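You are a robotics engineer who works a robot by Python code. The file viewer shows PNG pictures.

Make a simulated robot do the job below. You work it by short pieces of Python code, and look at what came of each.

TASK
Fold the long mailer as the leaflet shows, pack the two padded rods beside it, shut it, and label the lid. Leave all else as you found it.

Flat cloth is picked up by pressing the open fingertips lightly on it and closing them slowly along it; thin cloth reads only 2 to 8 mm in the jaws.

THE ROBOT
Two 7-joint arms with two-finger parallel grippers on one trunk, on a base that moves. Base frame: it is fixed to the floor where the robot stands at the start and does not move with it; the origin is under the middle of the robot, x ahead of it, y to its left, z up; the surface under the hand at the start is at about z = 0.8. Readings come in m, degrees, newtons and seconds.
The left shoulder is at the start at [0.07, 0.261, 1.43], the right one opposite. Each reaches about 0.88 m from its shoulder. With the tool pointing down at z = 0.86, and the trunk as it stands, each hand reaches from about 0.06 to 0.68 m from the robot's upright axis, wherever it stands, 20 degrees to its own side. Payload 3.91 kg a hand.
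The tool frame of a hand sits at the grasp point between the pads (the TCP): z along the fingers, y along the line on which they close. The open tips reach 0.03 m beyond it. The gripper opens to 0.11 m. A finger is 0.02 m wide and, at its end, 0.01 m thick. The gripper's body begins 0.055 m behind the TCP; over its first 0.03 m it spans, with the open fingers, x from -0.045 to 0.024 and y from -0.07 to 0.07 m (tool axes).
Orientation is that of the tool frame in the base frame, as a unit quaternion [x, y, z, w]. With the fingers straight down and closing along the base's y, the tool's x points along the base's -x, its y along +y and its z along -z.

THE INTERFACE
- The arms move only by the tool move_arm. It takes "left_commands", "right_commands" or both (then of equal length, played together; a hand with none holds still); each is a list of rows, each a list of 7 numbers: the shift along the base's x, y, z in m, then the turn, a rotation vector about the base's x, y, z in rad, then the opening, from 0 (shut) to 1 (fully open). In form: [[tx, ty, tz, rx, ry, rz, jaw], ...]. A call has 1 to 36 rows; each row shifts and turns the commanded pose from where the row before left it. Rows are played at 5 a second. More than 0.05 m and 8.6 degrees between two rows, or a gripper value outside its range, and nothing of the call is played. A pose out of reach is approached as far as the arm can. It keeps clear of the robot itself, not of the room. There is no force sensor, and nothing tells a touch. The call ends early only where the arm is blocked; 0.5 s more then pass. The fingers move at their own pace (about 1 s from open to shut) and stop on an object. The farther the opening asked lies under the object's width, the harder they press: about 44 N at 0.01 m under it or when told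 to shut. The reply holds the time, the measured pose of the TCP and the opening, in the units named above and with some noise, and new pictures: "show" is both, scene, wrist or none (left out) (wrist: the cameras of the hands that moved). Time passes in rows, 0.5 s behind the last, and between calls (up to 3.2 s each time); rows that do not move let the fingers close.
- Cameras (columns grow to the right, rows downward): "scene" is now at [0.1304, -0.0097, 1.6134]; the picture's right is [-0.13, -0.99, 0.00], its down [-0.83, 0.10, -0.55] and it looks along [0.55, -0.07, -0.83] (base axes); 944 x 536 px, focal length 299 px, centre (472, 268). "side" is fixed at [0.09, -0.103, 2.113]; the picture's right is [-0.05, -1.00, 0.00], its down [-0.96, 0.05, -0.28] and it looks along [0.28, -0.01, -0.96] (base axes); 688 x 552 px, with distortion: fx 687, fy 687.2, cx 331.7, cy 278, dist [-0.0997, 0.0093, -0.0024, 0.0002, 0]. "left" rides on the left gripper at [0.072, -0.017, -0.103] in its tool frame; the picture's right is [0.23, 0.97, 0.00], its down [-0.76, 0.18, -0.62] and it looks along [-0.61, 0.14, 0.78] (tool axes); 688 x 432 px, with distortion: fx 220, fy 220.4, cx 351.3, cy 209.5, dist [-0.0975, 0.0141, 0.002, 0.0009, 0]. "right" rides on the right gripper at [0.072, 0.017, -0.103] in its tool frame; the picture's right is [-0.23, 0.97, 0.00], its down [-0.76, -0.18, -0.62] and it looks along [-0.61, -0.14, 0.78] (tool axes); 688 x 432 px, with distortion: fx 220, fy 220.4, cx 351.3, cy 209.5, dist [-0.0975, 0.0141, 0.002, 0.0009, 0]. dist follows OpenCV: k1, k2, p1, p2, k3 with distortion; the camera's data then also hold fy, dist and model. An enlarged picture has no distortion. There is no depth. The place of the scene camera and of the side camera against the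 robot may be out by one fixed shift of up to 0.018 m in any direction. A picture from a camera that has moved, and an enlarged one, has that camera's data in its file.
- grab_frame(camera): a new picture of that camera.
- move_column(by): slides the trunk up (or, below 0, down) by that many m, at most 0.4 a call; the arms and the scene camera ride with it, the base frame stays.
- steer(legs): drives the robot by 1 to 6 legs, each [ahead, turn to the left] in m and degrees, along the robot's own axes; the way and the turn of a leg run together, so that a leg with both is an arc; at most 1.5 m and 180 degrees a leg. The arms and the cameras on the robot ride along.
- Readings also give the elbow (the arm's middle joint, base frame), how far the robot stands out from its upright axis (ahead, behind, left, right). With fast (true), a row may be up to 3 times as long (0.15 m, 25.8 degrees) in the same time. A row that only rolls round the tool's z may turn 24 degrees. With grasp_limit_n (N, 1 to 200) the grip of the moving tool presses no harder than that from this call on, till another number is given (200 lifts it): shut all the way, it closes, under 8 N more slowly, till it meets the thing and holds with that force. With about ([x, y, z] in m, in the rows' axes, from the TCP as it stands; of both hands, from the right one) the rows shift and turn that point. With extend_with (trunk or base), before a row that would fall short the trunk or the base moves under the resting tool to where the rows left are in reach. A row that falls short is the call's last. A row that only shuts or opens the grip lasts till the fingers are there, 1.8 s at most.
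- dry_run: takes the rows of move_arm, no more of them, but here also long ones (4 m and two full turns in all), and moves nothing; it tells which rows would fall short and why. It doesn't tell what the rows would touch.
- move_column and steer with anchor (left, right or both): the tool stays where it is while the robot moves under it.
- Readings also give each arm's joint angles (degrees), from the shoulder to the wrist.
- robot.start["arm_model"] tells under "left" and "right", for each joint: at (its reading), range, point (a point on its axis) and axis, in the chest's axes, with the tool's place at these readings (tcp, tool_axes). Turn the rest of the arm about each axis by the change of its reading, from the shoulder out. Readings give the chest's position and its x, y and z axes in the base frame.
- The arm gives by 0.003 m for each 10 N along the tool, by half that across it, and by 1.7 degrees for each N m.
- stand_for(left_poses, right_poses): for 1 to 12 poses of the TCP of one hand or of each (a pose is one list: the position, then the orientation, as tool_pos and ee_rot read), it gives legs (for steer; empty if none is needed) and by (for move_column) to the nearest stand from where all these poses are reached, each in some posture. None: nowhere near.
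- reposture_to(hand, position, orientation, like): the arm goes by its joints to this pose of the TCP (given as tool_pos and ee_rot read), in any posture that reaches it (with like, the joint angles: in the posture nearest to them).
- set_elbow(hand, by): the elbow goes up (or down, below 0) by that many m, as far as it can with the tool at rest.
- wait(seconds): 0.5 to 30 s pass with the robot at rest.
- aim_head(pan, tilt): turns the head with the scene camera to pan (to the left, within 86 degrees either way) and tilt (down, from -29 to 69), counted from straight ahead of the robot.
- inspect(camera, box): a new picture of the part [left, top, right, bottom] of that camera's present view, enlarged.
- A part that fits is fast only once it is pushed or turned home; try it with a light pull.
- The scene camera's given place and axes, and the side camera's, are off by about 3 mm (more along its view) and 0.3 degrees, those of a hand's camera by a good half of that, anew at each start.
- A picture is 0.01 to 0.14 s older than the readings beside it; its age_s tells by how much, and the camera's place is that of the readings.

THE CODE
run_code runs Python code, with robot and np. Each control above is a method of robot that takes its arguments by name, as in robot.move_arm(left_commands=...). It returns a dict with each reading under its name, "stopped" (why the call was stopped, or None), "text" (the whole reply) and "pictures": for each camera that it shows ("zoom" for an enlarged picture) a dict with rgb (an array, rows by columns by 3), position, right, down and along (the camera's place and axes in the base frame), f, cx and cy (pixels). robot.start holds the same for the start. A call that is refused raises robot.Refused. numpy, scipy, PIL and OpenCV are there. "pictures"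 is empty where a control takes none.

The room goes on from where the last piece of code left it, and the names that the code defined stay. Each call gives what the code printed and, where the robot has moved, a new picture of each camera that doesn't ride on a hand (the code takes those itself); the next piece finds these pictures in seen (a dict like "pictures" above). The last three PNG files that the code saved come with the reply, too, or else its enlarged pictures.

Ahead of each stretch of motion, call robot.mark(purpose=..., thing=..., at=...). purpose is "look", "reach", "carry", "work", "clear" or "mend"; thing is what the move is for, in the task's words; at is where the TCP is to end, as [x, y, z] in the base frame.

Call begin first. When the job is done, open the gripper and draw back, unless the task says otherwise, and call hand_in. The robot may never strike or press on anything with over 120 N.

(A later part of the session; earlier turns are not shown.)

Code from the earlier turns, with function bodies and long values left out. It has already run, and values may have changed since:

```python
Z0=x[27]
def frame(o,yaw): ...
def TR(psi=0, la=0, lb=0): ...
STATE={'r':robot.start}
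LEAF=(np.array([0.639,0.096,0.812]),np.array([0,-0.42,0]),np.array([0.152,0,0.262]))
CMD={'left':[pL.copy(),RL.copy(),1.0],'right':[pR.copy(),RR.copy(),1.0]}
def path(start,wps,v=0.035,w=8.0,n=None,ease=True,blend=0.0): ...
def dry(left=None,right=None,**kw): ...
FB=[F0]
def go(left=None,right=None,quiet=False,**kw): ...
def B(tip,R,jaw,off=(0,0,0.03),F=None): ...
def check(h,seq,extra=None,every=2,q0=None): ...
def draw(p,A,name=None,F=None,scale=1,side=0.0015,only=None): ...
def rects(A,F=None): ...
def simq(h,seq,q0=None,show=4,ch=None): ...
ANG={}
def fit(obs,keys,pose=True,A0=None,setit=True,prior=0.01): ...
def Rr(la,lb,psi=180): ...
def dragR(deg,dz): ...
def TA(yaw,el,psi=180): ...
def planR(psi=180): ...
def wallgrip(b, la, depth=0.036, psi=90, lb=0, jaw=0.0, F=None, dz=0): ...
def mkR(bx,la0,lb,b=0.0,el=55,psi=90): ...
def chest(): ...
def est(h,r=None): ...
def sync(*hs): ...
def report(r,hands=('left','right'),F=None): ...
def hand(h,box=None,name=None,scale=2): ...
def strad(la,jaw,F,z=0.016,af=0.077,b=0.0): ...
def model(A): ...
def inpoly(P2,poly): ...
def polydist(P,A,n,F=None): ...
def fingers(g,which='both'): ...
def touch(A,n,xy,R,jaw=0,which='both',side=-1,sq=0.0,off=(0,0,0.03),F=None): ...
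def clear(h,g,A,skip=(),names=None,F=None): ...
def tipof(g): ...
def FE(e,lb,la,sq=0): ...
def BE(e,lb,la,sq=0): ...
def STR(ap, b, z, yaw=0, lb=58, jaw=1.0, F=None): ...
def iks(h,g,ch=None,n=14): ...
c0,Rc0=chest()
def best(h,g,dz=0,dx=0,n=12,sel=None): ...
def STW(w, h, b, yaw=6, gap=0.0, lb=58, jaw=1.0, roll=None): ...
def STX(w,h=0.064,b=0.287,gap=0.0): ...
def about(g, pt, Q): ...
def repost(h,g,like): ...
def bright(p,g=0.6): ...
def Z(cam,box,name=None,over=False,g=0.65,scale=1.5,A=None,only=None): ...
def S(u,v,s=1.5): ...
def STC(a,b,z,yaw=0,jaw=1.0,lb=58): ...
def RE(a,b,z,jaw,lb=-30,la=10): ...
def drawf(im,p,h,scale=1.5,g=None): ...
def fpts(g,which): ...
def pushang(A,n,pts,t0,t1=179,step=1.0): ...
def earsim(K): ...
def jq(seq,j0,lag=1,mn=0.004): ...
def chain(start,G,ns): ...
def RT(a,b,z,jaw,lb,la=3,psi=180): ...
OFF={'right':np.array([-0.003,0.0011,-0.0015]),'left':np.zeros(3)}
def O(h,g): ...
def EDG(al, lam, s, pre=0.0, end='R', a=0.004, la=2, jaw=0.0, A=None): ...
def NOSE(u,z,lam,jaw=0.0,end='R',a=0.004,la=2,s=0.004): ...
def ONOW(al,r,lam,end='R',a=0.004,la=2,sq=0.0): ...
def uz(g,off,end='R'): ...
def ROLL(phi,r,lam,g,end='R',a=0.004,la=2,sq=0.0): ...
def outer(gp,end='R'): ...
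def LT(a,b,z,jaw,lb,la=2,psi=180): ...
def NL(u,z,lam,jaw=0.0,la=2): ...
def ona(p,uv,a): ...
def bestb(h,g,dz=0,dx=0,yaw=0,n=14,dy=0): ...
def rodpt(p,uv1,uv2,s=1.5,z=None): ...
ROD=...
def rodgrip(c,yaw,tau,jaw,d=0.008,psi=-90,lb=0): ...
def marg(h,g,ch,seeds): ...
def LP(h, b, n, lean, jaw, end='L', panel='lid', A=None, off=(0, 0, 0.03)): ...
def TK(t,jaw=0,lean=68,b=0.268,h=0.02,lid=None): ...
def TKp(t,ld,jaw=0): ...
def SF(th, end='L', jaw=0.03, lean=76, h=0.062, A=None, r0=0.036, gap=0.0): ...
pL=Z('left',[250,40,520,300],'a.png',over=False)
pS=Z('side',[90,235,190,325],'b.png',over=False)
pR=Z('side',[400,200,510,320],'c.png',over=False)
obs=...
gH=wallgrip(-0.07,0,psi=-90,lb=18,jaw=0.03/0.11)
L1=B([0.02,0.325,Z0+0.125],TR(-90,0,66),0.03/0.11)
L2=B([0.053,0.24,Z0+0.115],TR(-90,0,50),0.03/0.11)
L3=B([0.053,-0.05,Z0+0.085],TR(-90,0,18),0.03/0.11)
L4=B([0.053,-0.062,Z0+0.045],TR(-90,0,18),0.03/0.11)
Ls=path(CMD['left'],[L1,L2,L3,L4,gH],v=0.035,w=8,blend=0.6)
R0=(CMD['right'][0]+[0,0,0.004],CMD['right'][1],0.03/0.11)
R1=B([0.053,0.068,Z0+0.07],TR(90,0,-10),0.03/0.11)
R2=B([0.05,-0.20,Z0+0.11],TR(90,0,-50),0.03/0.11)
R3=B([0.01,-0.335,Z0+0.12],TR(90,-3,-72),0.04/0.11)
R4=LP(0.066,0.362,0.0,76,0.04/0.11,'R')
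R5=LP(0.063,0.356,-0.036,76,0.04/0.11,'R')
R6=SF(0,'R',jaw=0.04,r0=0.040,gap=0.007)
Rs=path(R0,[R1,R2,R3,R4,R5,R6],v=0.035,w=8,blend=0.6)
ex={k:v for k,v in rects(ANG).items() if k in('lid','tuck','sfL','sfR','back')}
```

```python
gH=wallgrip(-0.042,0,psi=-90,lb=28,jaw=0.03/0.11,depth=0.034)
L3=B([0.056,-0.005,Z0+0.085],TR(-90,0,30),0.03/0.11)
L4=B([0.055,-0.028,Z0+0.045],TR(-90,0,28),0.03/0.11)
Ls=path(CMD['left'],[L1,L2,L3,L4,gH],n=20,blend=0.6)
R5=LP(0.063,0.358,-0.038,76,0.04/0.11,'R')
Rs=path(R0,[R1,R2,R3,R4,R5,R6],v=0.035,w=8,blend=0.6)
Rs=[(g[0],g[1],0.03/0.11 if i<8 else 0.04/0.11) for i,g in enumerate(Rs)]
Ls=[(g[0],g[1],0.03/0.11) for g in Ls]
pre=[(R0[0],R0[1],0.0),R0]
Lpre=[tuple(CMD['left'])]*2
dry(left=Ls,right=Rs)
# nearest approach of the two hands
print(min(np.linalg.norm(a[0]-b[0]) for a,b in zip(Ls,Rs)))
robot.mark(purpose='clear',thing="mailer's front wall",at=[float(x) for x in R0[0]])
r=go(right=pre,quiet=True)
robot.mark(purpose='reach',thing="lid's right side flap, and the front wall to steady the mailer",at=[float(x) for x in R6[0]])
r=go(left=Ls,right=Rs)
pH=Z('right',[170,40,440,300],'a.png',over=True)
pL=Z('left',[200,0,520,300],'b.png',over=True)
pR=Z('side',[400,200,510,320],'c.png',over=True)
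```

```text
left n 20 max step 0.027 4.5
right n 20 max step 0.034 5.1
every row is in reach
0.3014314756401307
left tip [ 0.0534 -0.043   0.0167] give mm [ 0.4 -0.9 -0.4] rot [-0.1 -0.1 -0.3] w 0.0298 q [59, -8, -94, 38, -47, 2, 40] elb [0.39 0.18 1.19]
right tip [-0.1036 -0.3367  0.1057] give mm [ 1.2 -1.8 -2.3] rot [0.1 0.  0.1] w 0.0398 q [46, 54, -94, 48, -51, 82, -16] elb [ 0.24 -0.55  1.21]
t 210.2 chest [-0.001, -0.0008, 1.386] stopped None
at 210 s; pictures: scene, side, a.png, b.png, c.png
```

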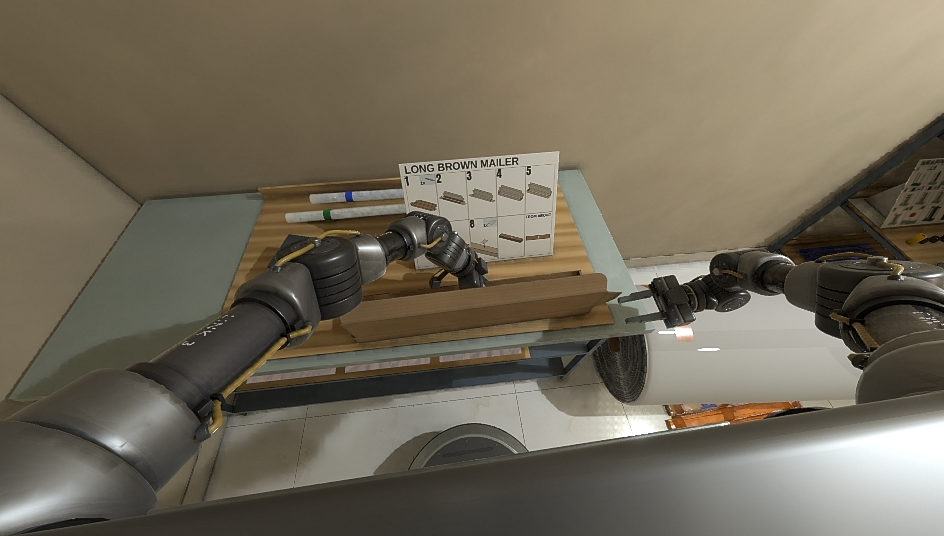

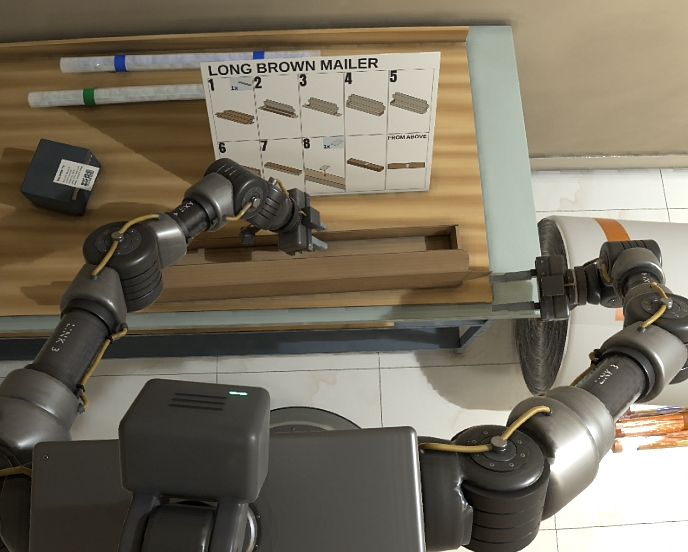

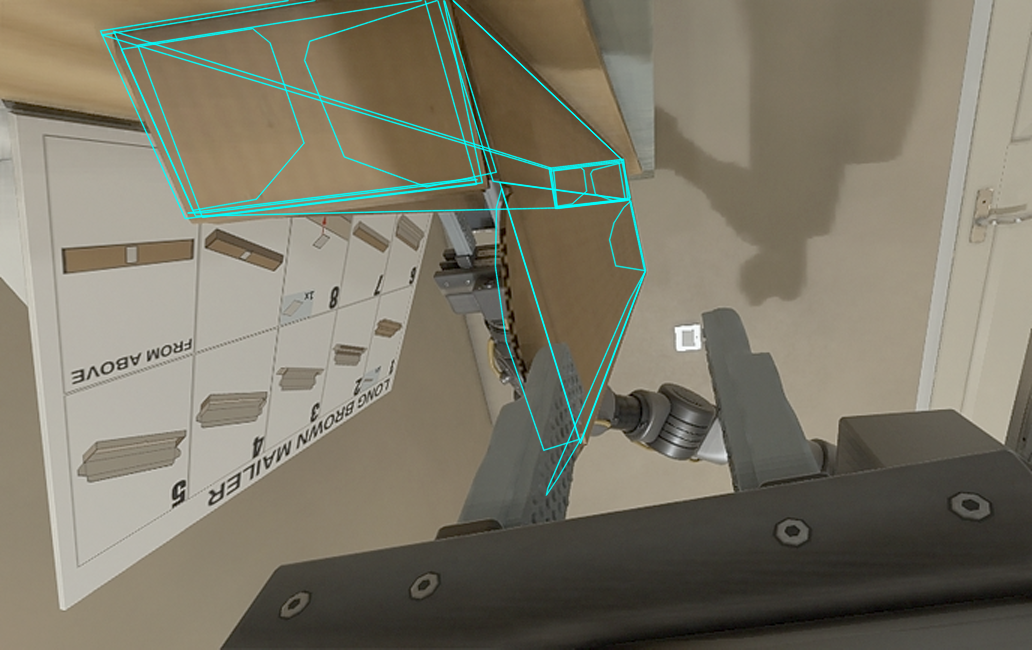

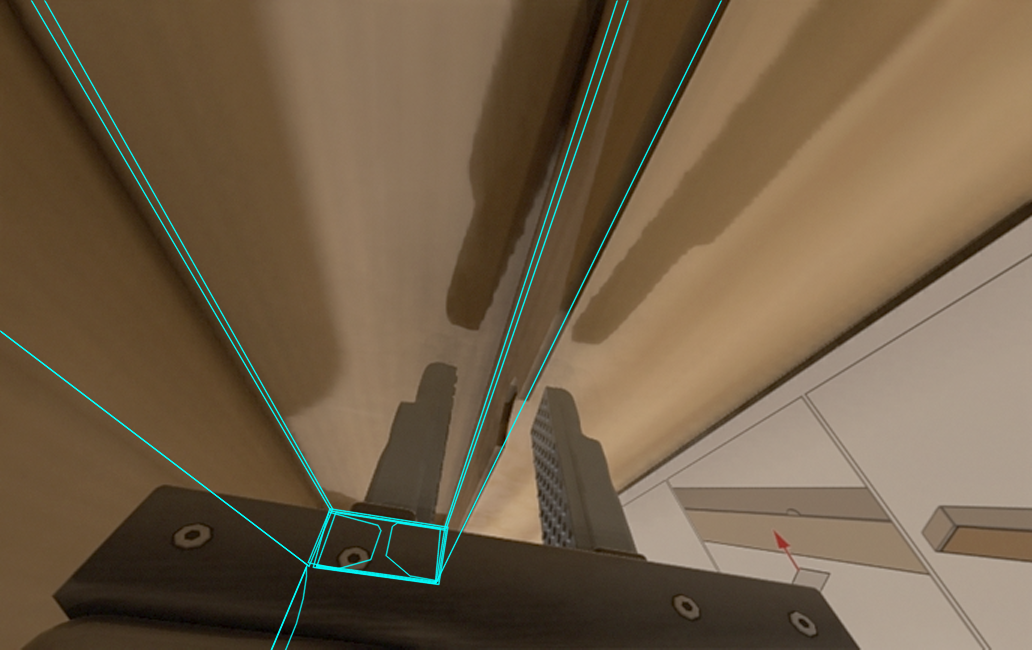

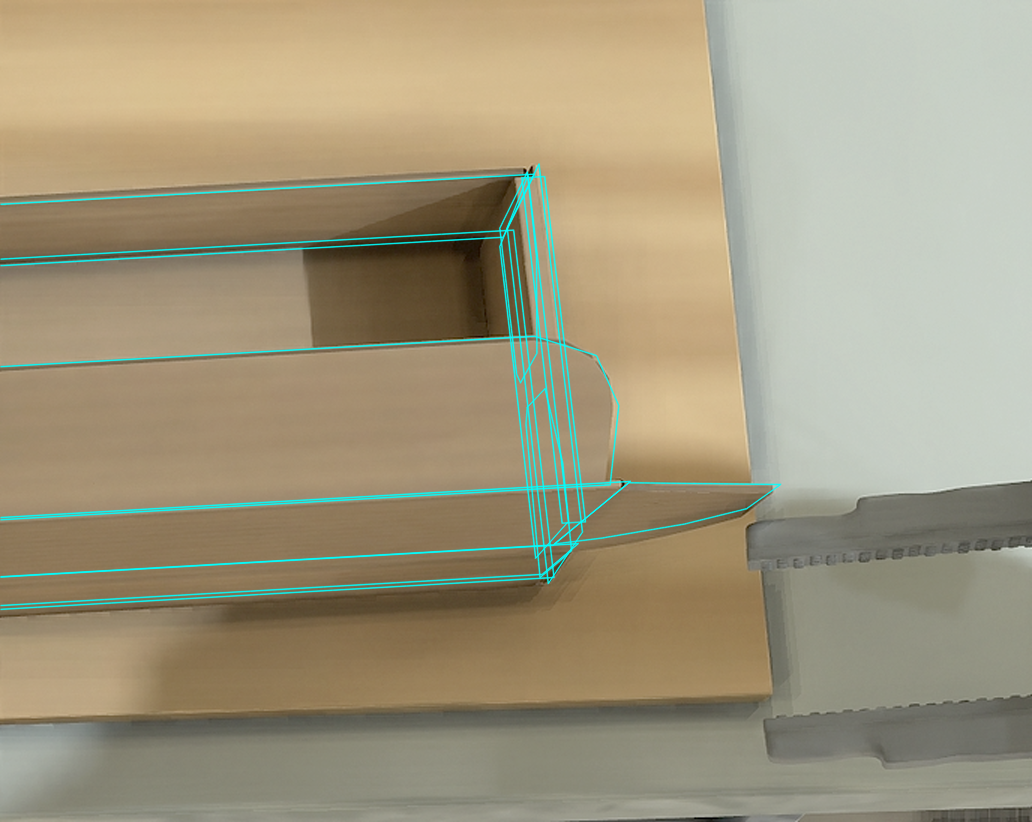

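```python
OFF['right']=np.array([0,0.002,0.002])
gC=(gH[0],gH[1],0.0); gP=(gH[0]-[0,0,0.004],gH[1],0.0)
robot.mark(purpose='work',thing="mailer's front wall (steady it)",at=[float(x) for x in gP[0]])
r=go(left=[gC,gP],quiet=True)
k=dict(jaw=0.04,r0=0.040)
def AB(bk,ld): return dict(ANG,back=bk,lid=ld)
G=[O('right',SF(th,'R',A=AB(bk,ld),**k)) for th,bk,ld in ((0,83.5,0),(4,88,0),(10,92,0.5),(25,92.5,1.5),(40,92.5,2),(52,92.5,2))]
for g in G: print(tipof(g))
dry(right=G)
robot.mark(purpose='work',thing="lid's right side flap",at=[float(x) for x in G[-1][0]])
r=go(right=G)
A=dict(AB(92.5,2),sfR=52)
pH=Z('right',[170,40,440,300],'a.png',over=True,A=A,only=('lid','sfR','owR'))
pR=Z('side',[420,220,520,310],'c.png',over=True,A=A,only=('lid','sfR','owR'))
```

```text
[-0.097 -0.333  0.111]
[-0.086 -0.333  0.114]
[-0.073 -0.333  0.116]
[-0.061 -0.33   0.116]
[-0.052 -0.325  0.116]
[-0.047 -0.32   0.115]
right n 6 max step 0.0134 4.5
every row is in reach
left tip [ 0.0546 -0.0428  0.0164] give mm [ 1.6 -0.8  3.4] rot [-0.1  0.  -0.1] w 0.0022 q [59, -8, -94, 36, -47, 3, 39] elb [0.38 0.18 1.19]
right tip [-0.0479 -0.3212  0.1145] give mm [-1.1 -1.3 -0.8] rot [-0.2 -0.  -0.1] w 0.0398 q [54, 45, -106, 36, -49, 91, -1] elb [ 0.3  -0.51  1.21]
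t 213.1 chest [-0.0011, -0.0004, 1.386] stopped None
at 213 s; pictures: scene, side, a.png, c.png
```

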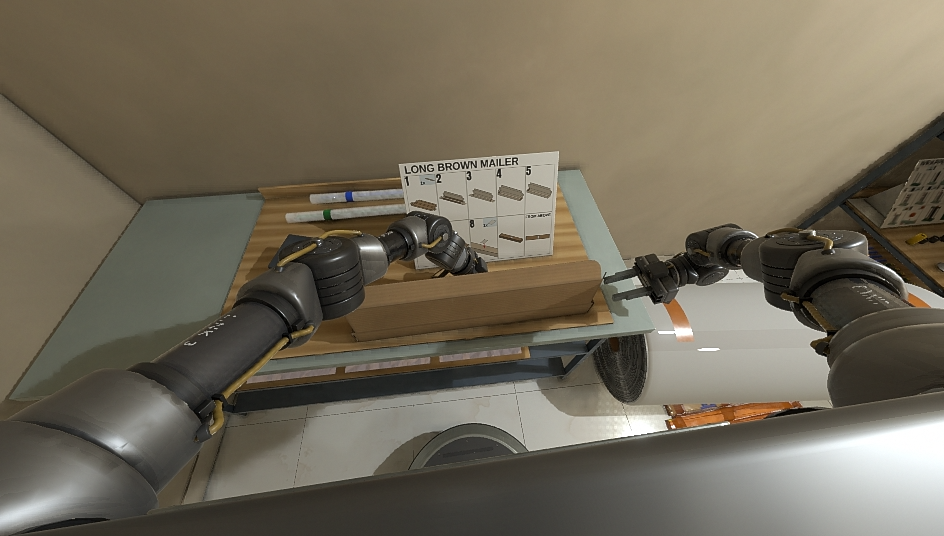

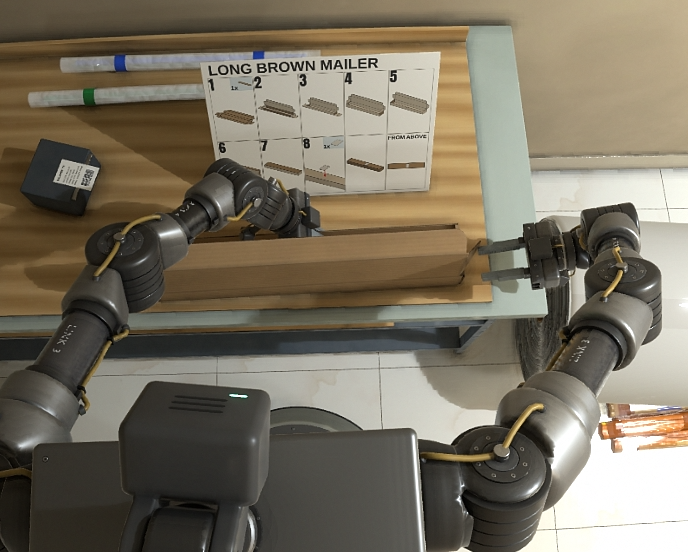

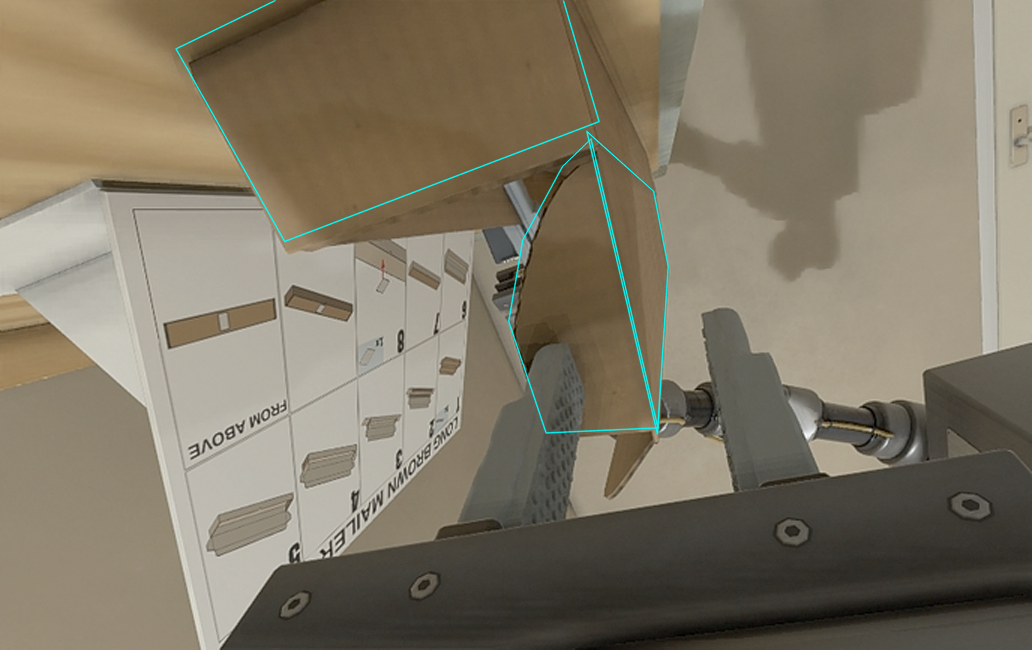

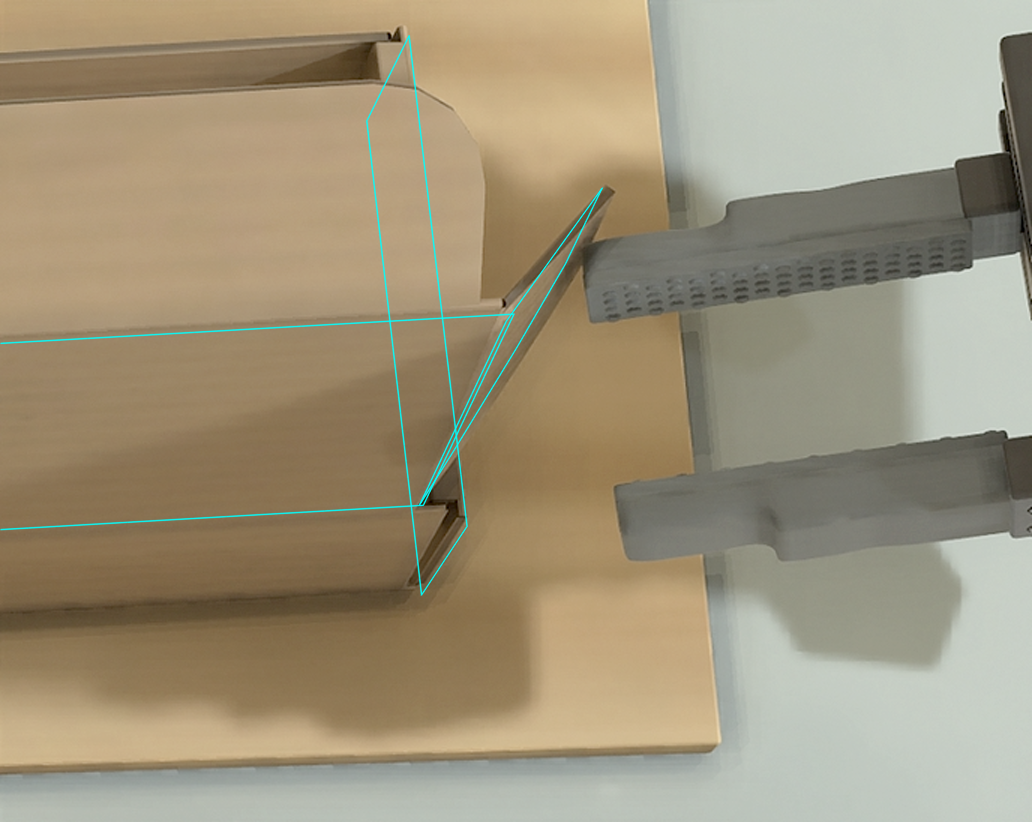

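```python
OFF['right']=np.array([0.0025,0.006,0.001])
A3=AB(92.5,2)
G=[O('right',SF(th,'R',A=A3,**k)) for th in (60,74,87)]
robot.mark(purpose='work',thing="lid's right side flap",at=[float(x) for x in G[-1][0]])
r=go(right=G)
A=dict(A3,sfR=87)
pH=Z('right',[170,40,440,300],'a.png',over=True,A=A,only=('lid','sfR','owR'))
pR=Z('side',[420,220,520,310],'c.png',over=True,A=A,only=('lid','sfR','owR'))
```

```text
left tip [ 0.0543 -0.043   0.0165] give mm [ 1.3 -1.   3.5] rot [-0.1 -0.  -0.1] w 0.0022 q [59, -8, -94, 36, -47, 3, 39] elb [0.38 0.18 1.19]
right tip [-0.038  -0.2978  0.1126] give mm [-1.7 -0.7 -1.1] rot [-0.  -0.   0.1] w 0.0398 q [54, 44, -102, 38, -51, 87, -1] elb [ 0.31 -0.5   1.21]
t 214.1 chest [-0.0014, -0.0004, 1.386] stopped None
at 214 s; pictures: scene, side, a.png, c.png
```

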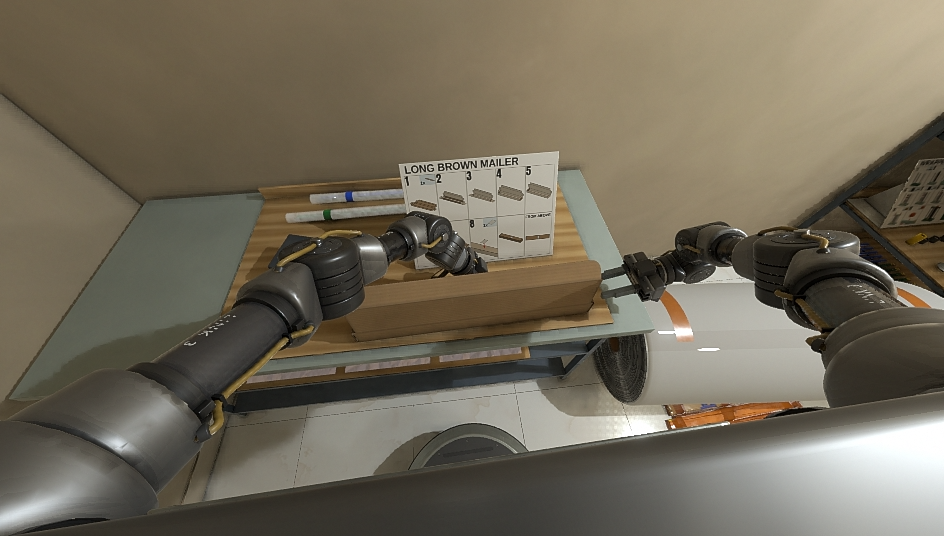

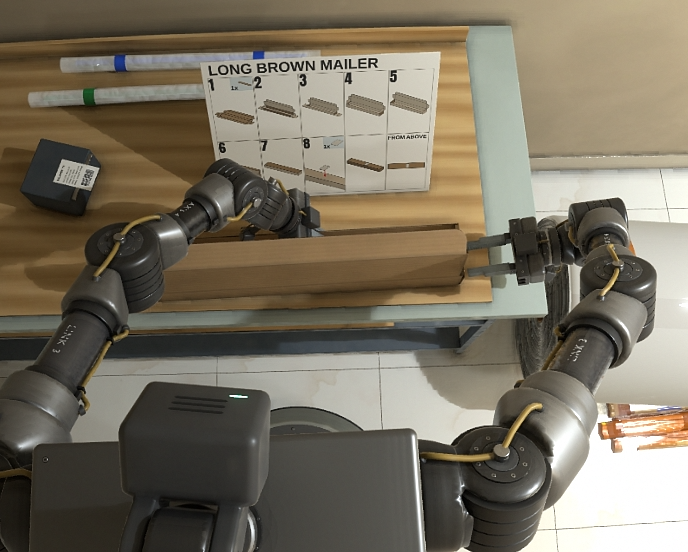

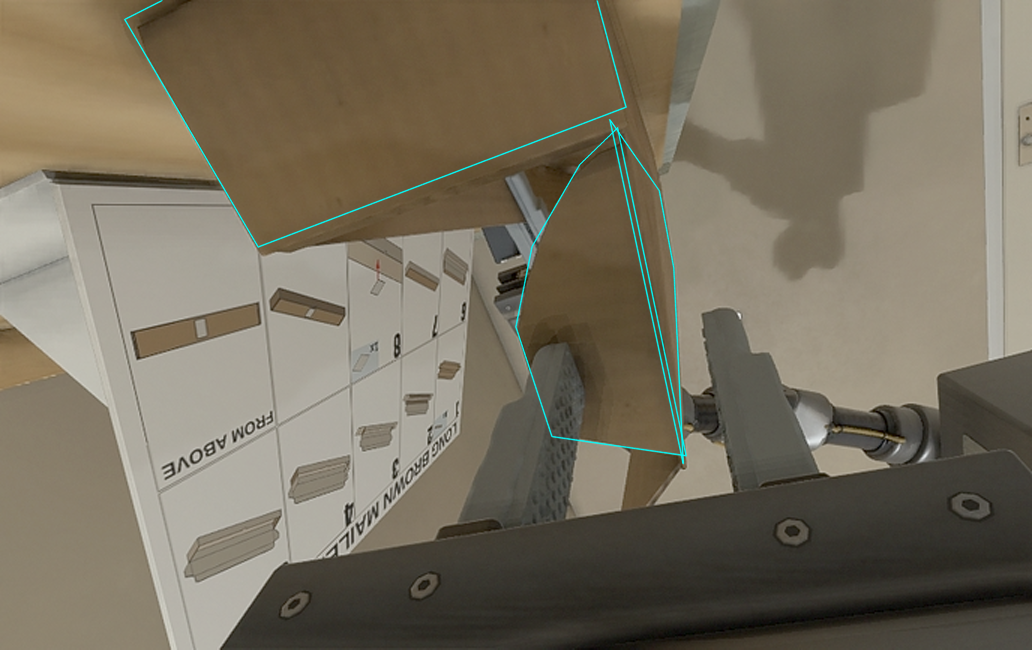

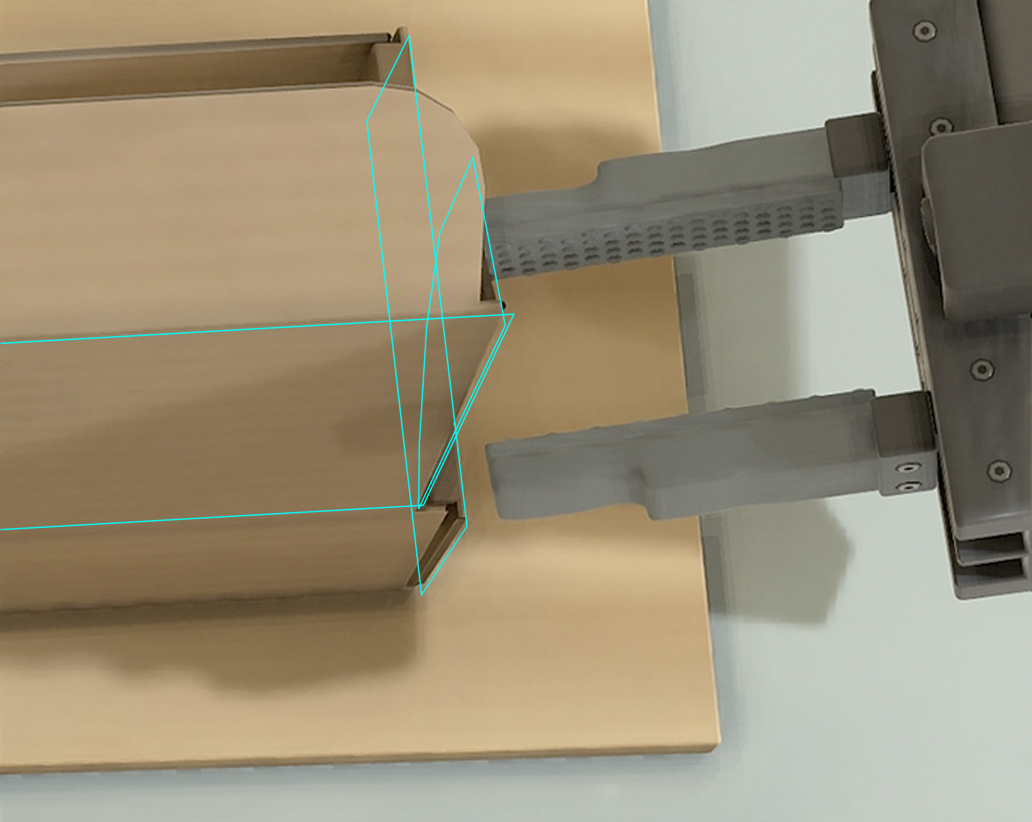

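```python
G=[O('right',SF(th,'R',jaw=j,r0=0.040,A=A3)) for th,j in ((97,0.036),(108,0.031),(119,0.031),(130,0.026))]
g1=O('right',LP(0.062,0.2785,0.0035,76,0.026/0.11,'R',A=AB(92.5,1)))
gs=O('right',LP(0.062,0.2785,0.0017,76,0.0,'R',A=AB(92.5,1)))
G+=[g1,gs,gs,gs]
for g in G: print(tipof(g),round(g[2]*.11,3))
dry(right=G)
robot.mark(purpose='work',thing="lid's right side flap",at=[float(x) for x in gs[0]])
r=go(right=G)
pH=Z('right',[170,40,440,300],'a.png')
pR=Z('side',[420,220,520,310],'c.png')
```

```text
[-0.034 -0.292  0.114] 0.036
[-0.033 -0.286  0.113] 0.031
[-0.035 -0.28   0.114] 0.031
[-0.035 -0.276  0.114] 0.026
[-0.041 -0.273  0.114] 0.026
[-0.043 -0.273  0.114] 0.0
[-0.043 -0.273  0.114] 0.0
[-0.043 -0.273  0.114] 0.0
right n 8 max step 0.0066 1.0
every row is in reach
left tip [ 0.0543 -0.0426  0.0163] give mm [ 1.3 -0.6  3.3] rot [-0.1 -0.1 -0. ] w 0.0022 q [59, -8, -94, 36, -46, 4, 39] elb [0.38 0.17 1.19]
right tip [-0.0451 -0.2702  0.1128] give mm [-2.5  2.3 -1.5] rot [ 0.1  0.6 -0.2] w 0.0051 q [50, 45, -91, 43, -61, 78, -7] elb [ 0.29 -0.5   1.2 ]
t 216.0 chest [-0.0026, 0.001, 1.3864] stopped None
at 216 s; pictures: scene, side, a.png, c.png
```

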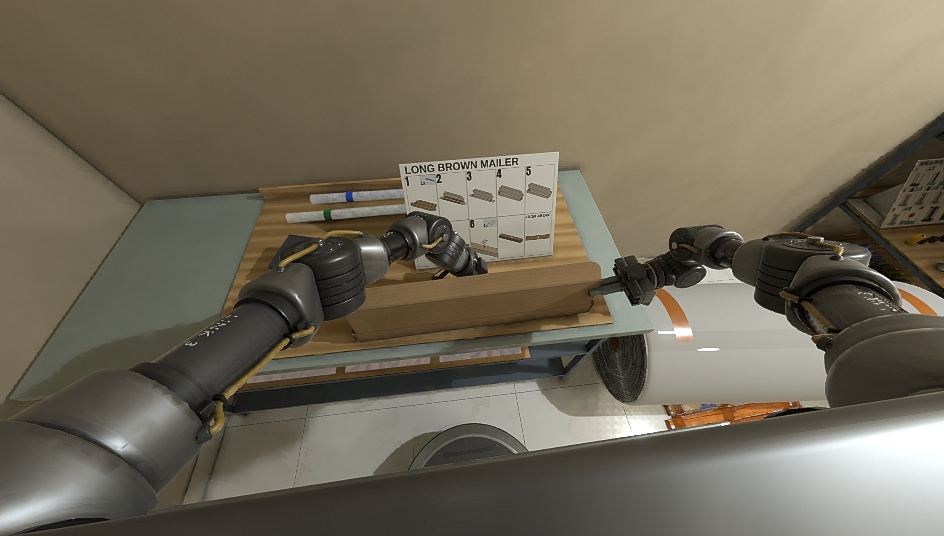

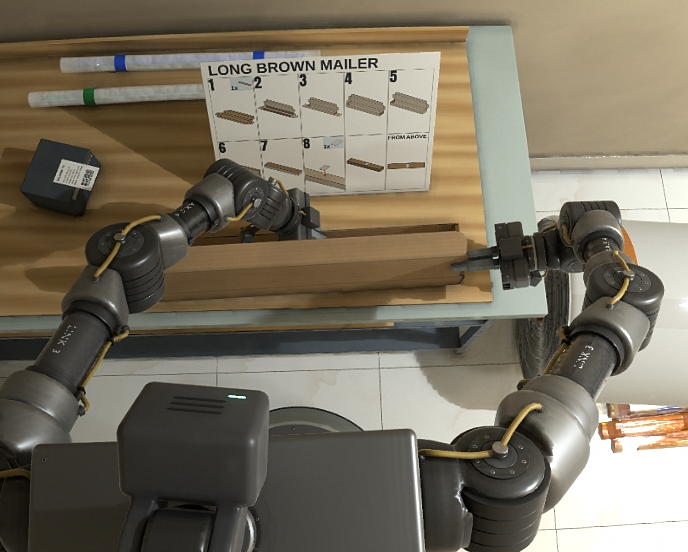

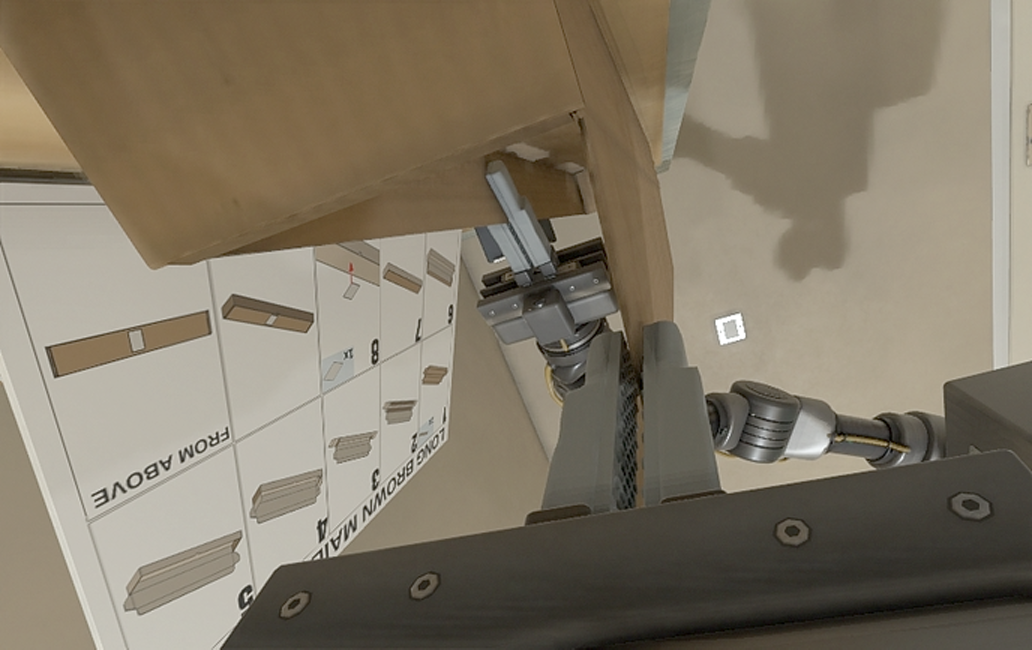

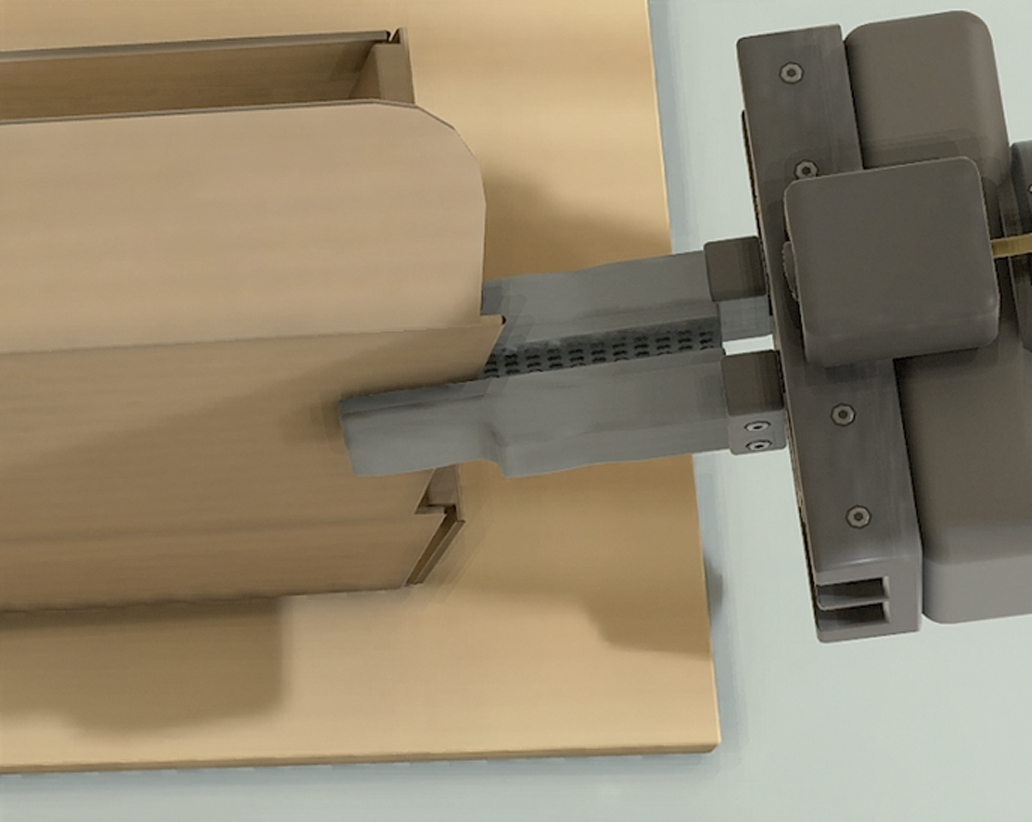

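```python
A2=AB(85,0)
G=[O('right',LP(0.061,0.2775,0.0015,76,0.0,'R',A=AB(88.5,0))),O('right',LP(0.061,0.2775,0.0015,76,0.0,'R',A=A2))]
j=0.026/0.11
G+=[O('right',LP(h_,b_,n_,76,j,'R',A=A2)) for h_,b_,n_ in ((0.061,0.280,0.005),(0.061,0.286,0.008),(0.061,0.289,0.009),(0.062,0.299,0.010),(0.066,0.317,0.012),(0.08,0.342,0.016),(0.10,0.365,0.018),(0.11,0.375,0.018))]
for g in G: print(tipof(g),round(g[2]*.11,3))
dry(right=G)
robot.mark(purpose='clear',thing="lid's right side flap",at=[float(x) for x in G[-1][0]])
r=go(right=G)
pH=Z('right',[170,40,440,300],'a.png')
pR=Z('side',[420,220,520,310],'c.png')
pS=Z('side',[90,235,190,325],'b.png')
```

```text
[-0.052 -0.272  0.114] 0.0
[-0.059 -0.272  0.113] 0.0
[-0.055 -0.274  0.114] 0.026
[-0.052 -0.28   0.114] 0.026
[-0.051 -0.283  0.114] 0.026
[-0.051 -0.293  0.115] 0.026
[-0.049 -0.311  0.119] 0.026
[-0.046 -0.336  0.133] 0.026
[-0.046 -0.359  0.153] 0.026
[-0.047 -0.369  0.163] 0.026
right n 10 max step 0.0305 5.0
every row is in reach
left tip [ 0.0538 -0.0438  0.0169] give mm [ 0.8 -1.7  3.9] rot [-0.1 -0.  -0.1] w 0.0022 q [59, -8, -94, 36, -47, 3, 39] elb [0.39 0.18 1.2 ]
right tip [-0.0489 -0.3694  0.1606] give mm [-2.2 -0.4 -2.8] rot [-0.1  0.3 -0.2] w 0.0256 q [59, 52, -109, 41, -47, 93, -7] elb [ 0.28 -0.54  1.25]
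t 218.9 chest [-0.0008, -0.0005, 1.3866] stopped None
at 219 s; pictures: scene, side, a.png, c.png, b.png
```

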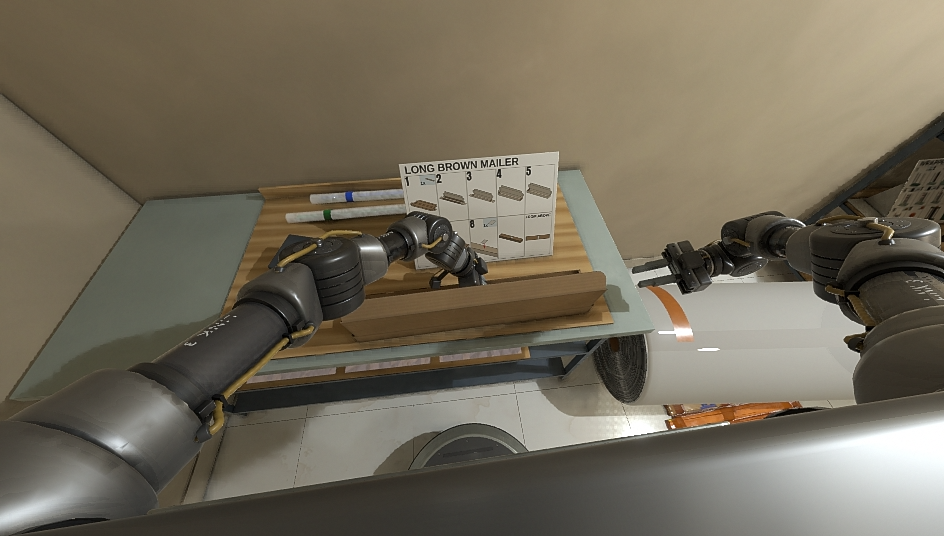

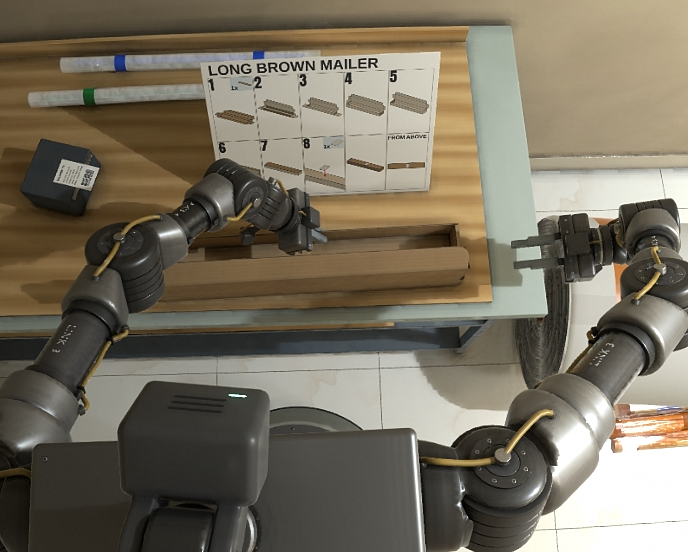

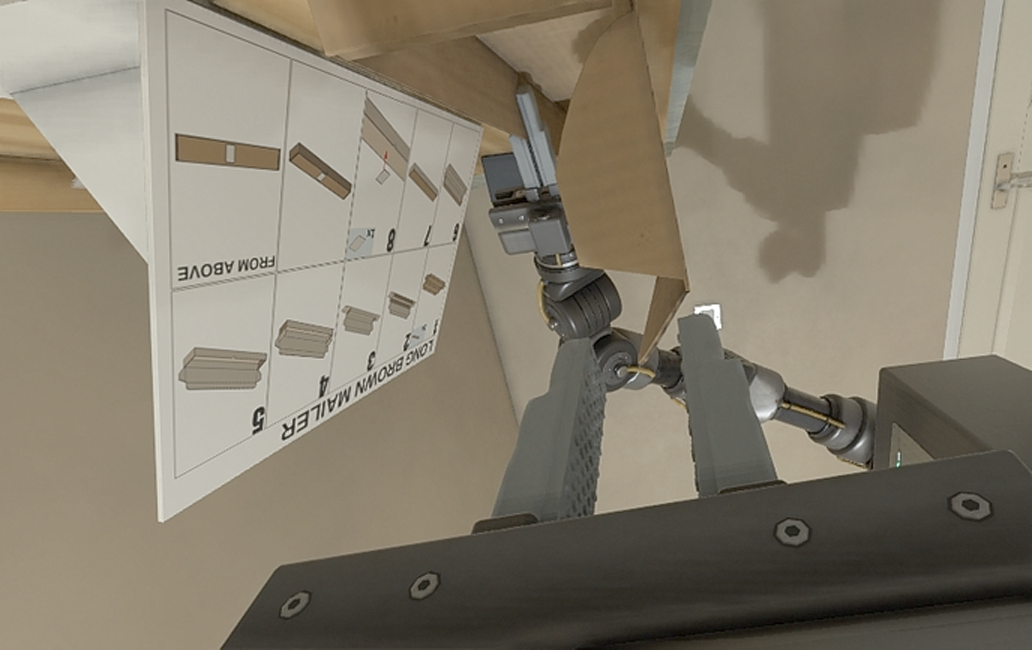

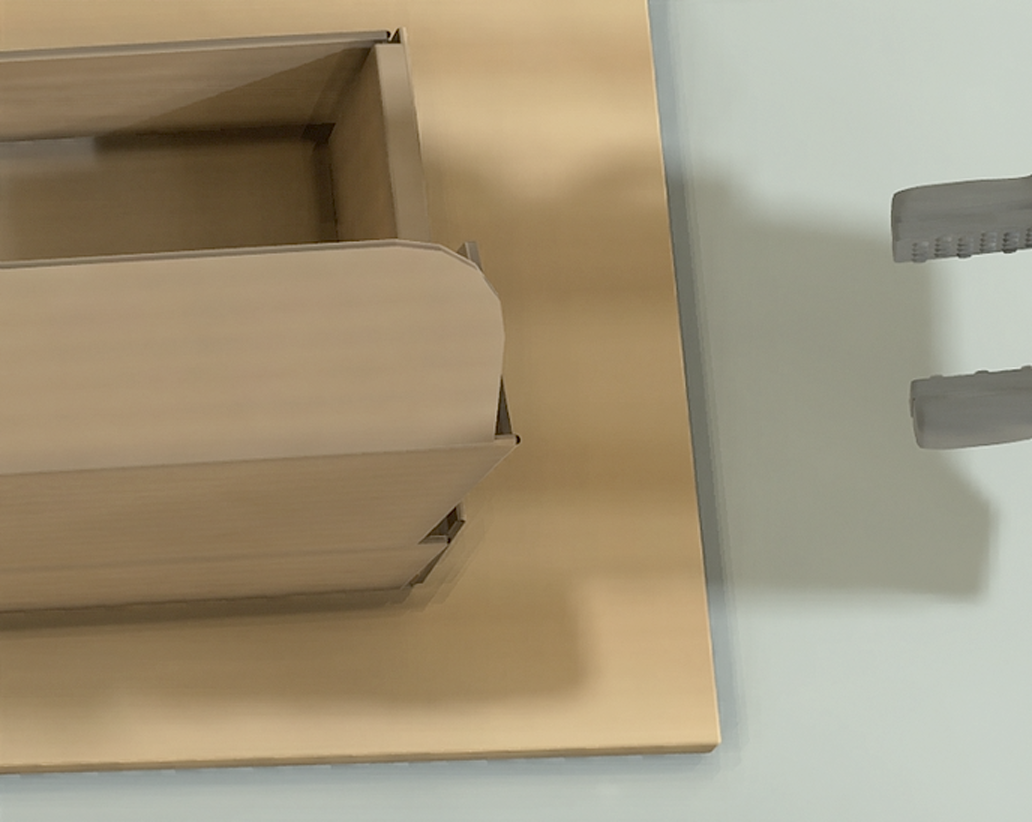

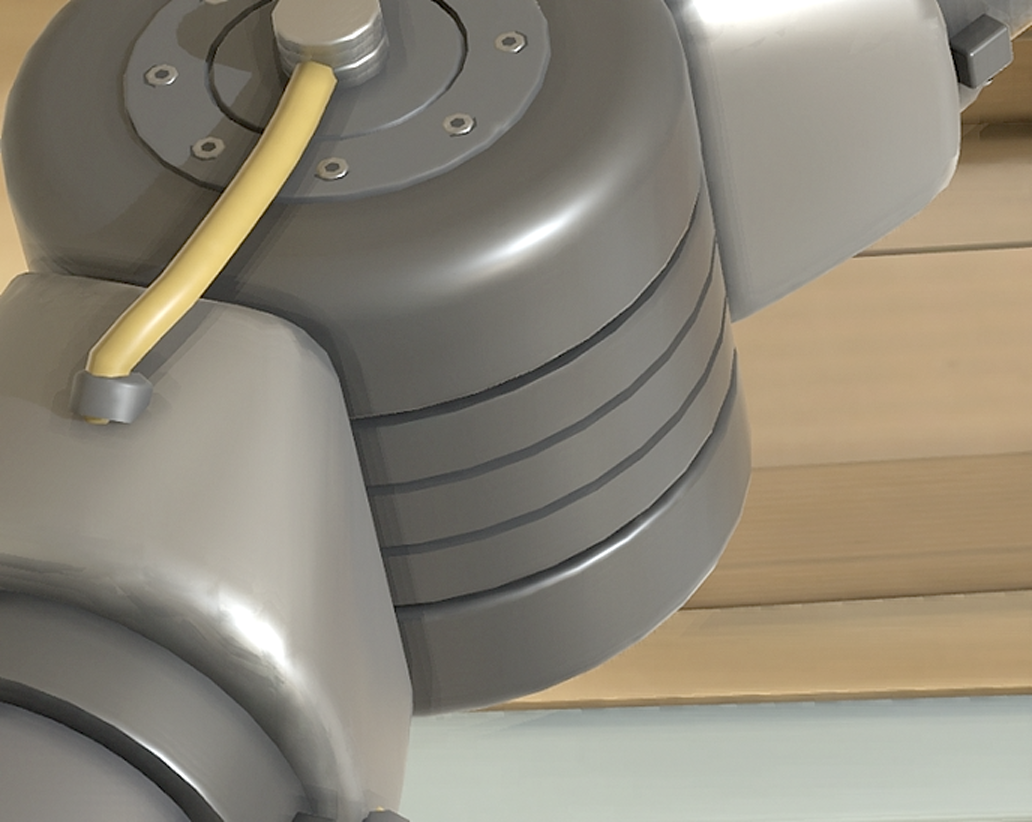

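```python
obs=[(pR,S(404,28),'owR',(0.0543,-0.053,-0.0015)),(pR,S(465,520),'owR',(-0.0543,-0.053,-0.0015)),(pR,S(517,443),'lid',(-0.103,-0.298,-0.0015)),(pR,S(476,242),'sfR',(-0.084,-0.043,-0.0015)),(pR,S(410,242),'tuck',(-0.048,-0.27,0)),
(pH,S(556,165),'sfR',(-0.046,-0.043,-0.0015)),(pH,S(581,268),'sfR',(-0.084,-0.043,-0.0015)),(pH,S(690,290),'lid',(-0.103,-0.298,-0.0015)),(pH,S(641,361),'tuck',(-0.048,-0.275,0)),(pH,S(326,55),'owR',(0.0543,-0.053,-0.0015))]
A,F=fit(obs,['back','lid','tuck','sfR'],A0=dict(ANG,back=83,sfR=90),setit=False,prior=0.003)
print(F)
ANG.update(sfR=A['sfR'],back=83.5,lid=-1,tuck=43); FB[0]=frame(FB[0][0]+[0.001,0.002,0],np.radians(0.6)) 
print(FB[0]); print(ROD); print(LEAF); print(c0,Rc0); print(STATE['r']['text'])
```

```text
shift mm [-1.8  2.4] yaw 0.62 {'back': 86.5, 'lid': -2.5, 'tuck': 40.5, 'sfR': 92.1} res mm [0.8 1.3 0.6 0.5 3.3 1.3 2.5 3.7 0.3 4.7]
(array([ 0.4892, -0.0574,  0.    ]), array([[ 0.9998, -0.0206,  0.    ],
       [ 0.0206,  0.9998,  0.    ],
       [ 0.    ,  0.    ,  1.    ]]))
(array([ 0.4921, -0.0578,  0.    ]), array([[ 0.9999, -0.0105,  0.    ],
       [ 0.0105,  0.9999,  0.    ],
       [ 0.    ,  0.    ,  1.    ]]))
{'blue': (array([0.9662, 0.166 , 0.8248]), np.float64(-1.947306372560889)), 'green': (array([0.8905, 0.2286, 0.8248]), np.float64(-0.5156480934199318))}
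(array([0.639, 0.096, 0.812]), array([ 0.  , -0.42,  0.  ]), array([0.152, 0.   , 0.262]))
[-0.0005  0.001   1.4304] [[ 1.      0.0001 -0.0001]
 [-0.0001  1.     -0.0001]
 [ 0.0001  0.0001  1.    ]]
t: 218.9
left_tool_pos: [0.5452, -0.0887, 0.8543]
left_ee_rot: [0.683, 0.689, -0.17, 0.172]
left_gripper_width: 0.0022
left_joint angles: [58.9, -8.3, -93.8, 36.2, -46.6, 3.2, 39.3]
left_elbow: [0.3869, 0.1779, 1.1969]
right_tool_pos: [0.4452, -0.4577, 0.978]
right_ee_rot: [0.577, -0.537, -0.413, -0.456]
right_gripper_width: 0.0256
right_joint angles: [59.0, 52.0, -109.3, 40.7, -47.4, 93.4, -7.2]
right_elbow: [0.2845, -0.5405, 1.2463]
right joints allow a turn about the tool's z of: [130.0, -260.0]
trunk travel left (down, up): [-0.896, 0.044]
robot x, y, heading: [0.0022, 0.0034, -0.1]
stands out: [0.601, 0.284, 0.324, 0.691]
chest position: [-0.0008, -0.0005, 1.3866]
chest axes: [[1.0, 0.0, 0.0009], [0.0, 1.0, 0.0001], [-0.0009, -0.0001, 1.0]]
head pan, tilt: [-7.2, 56.3]
at 219 s; pictures: none, as the robot has not moved
```

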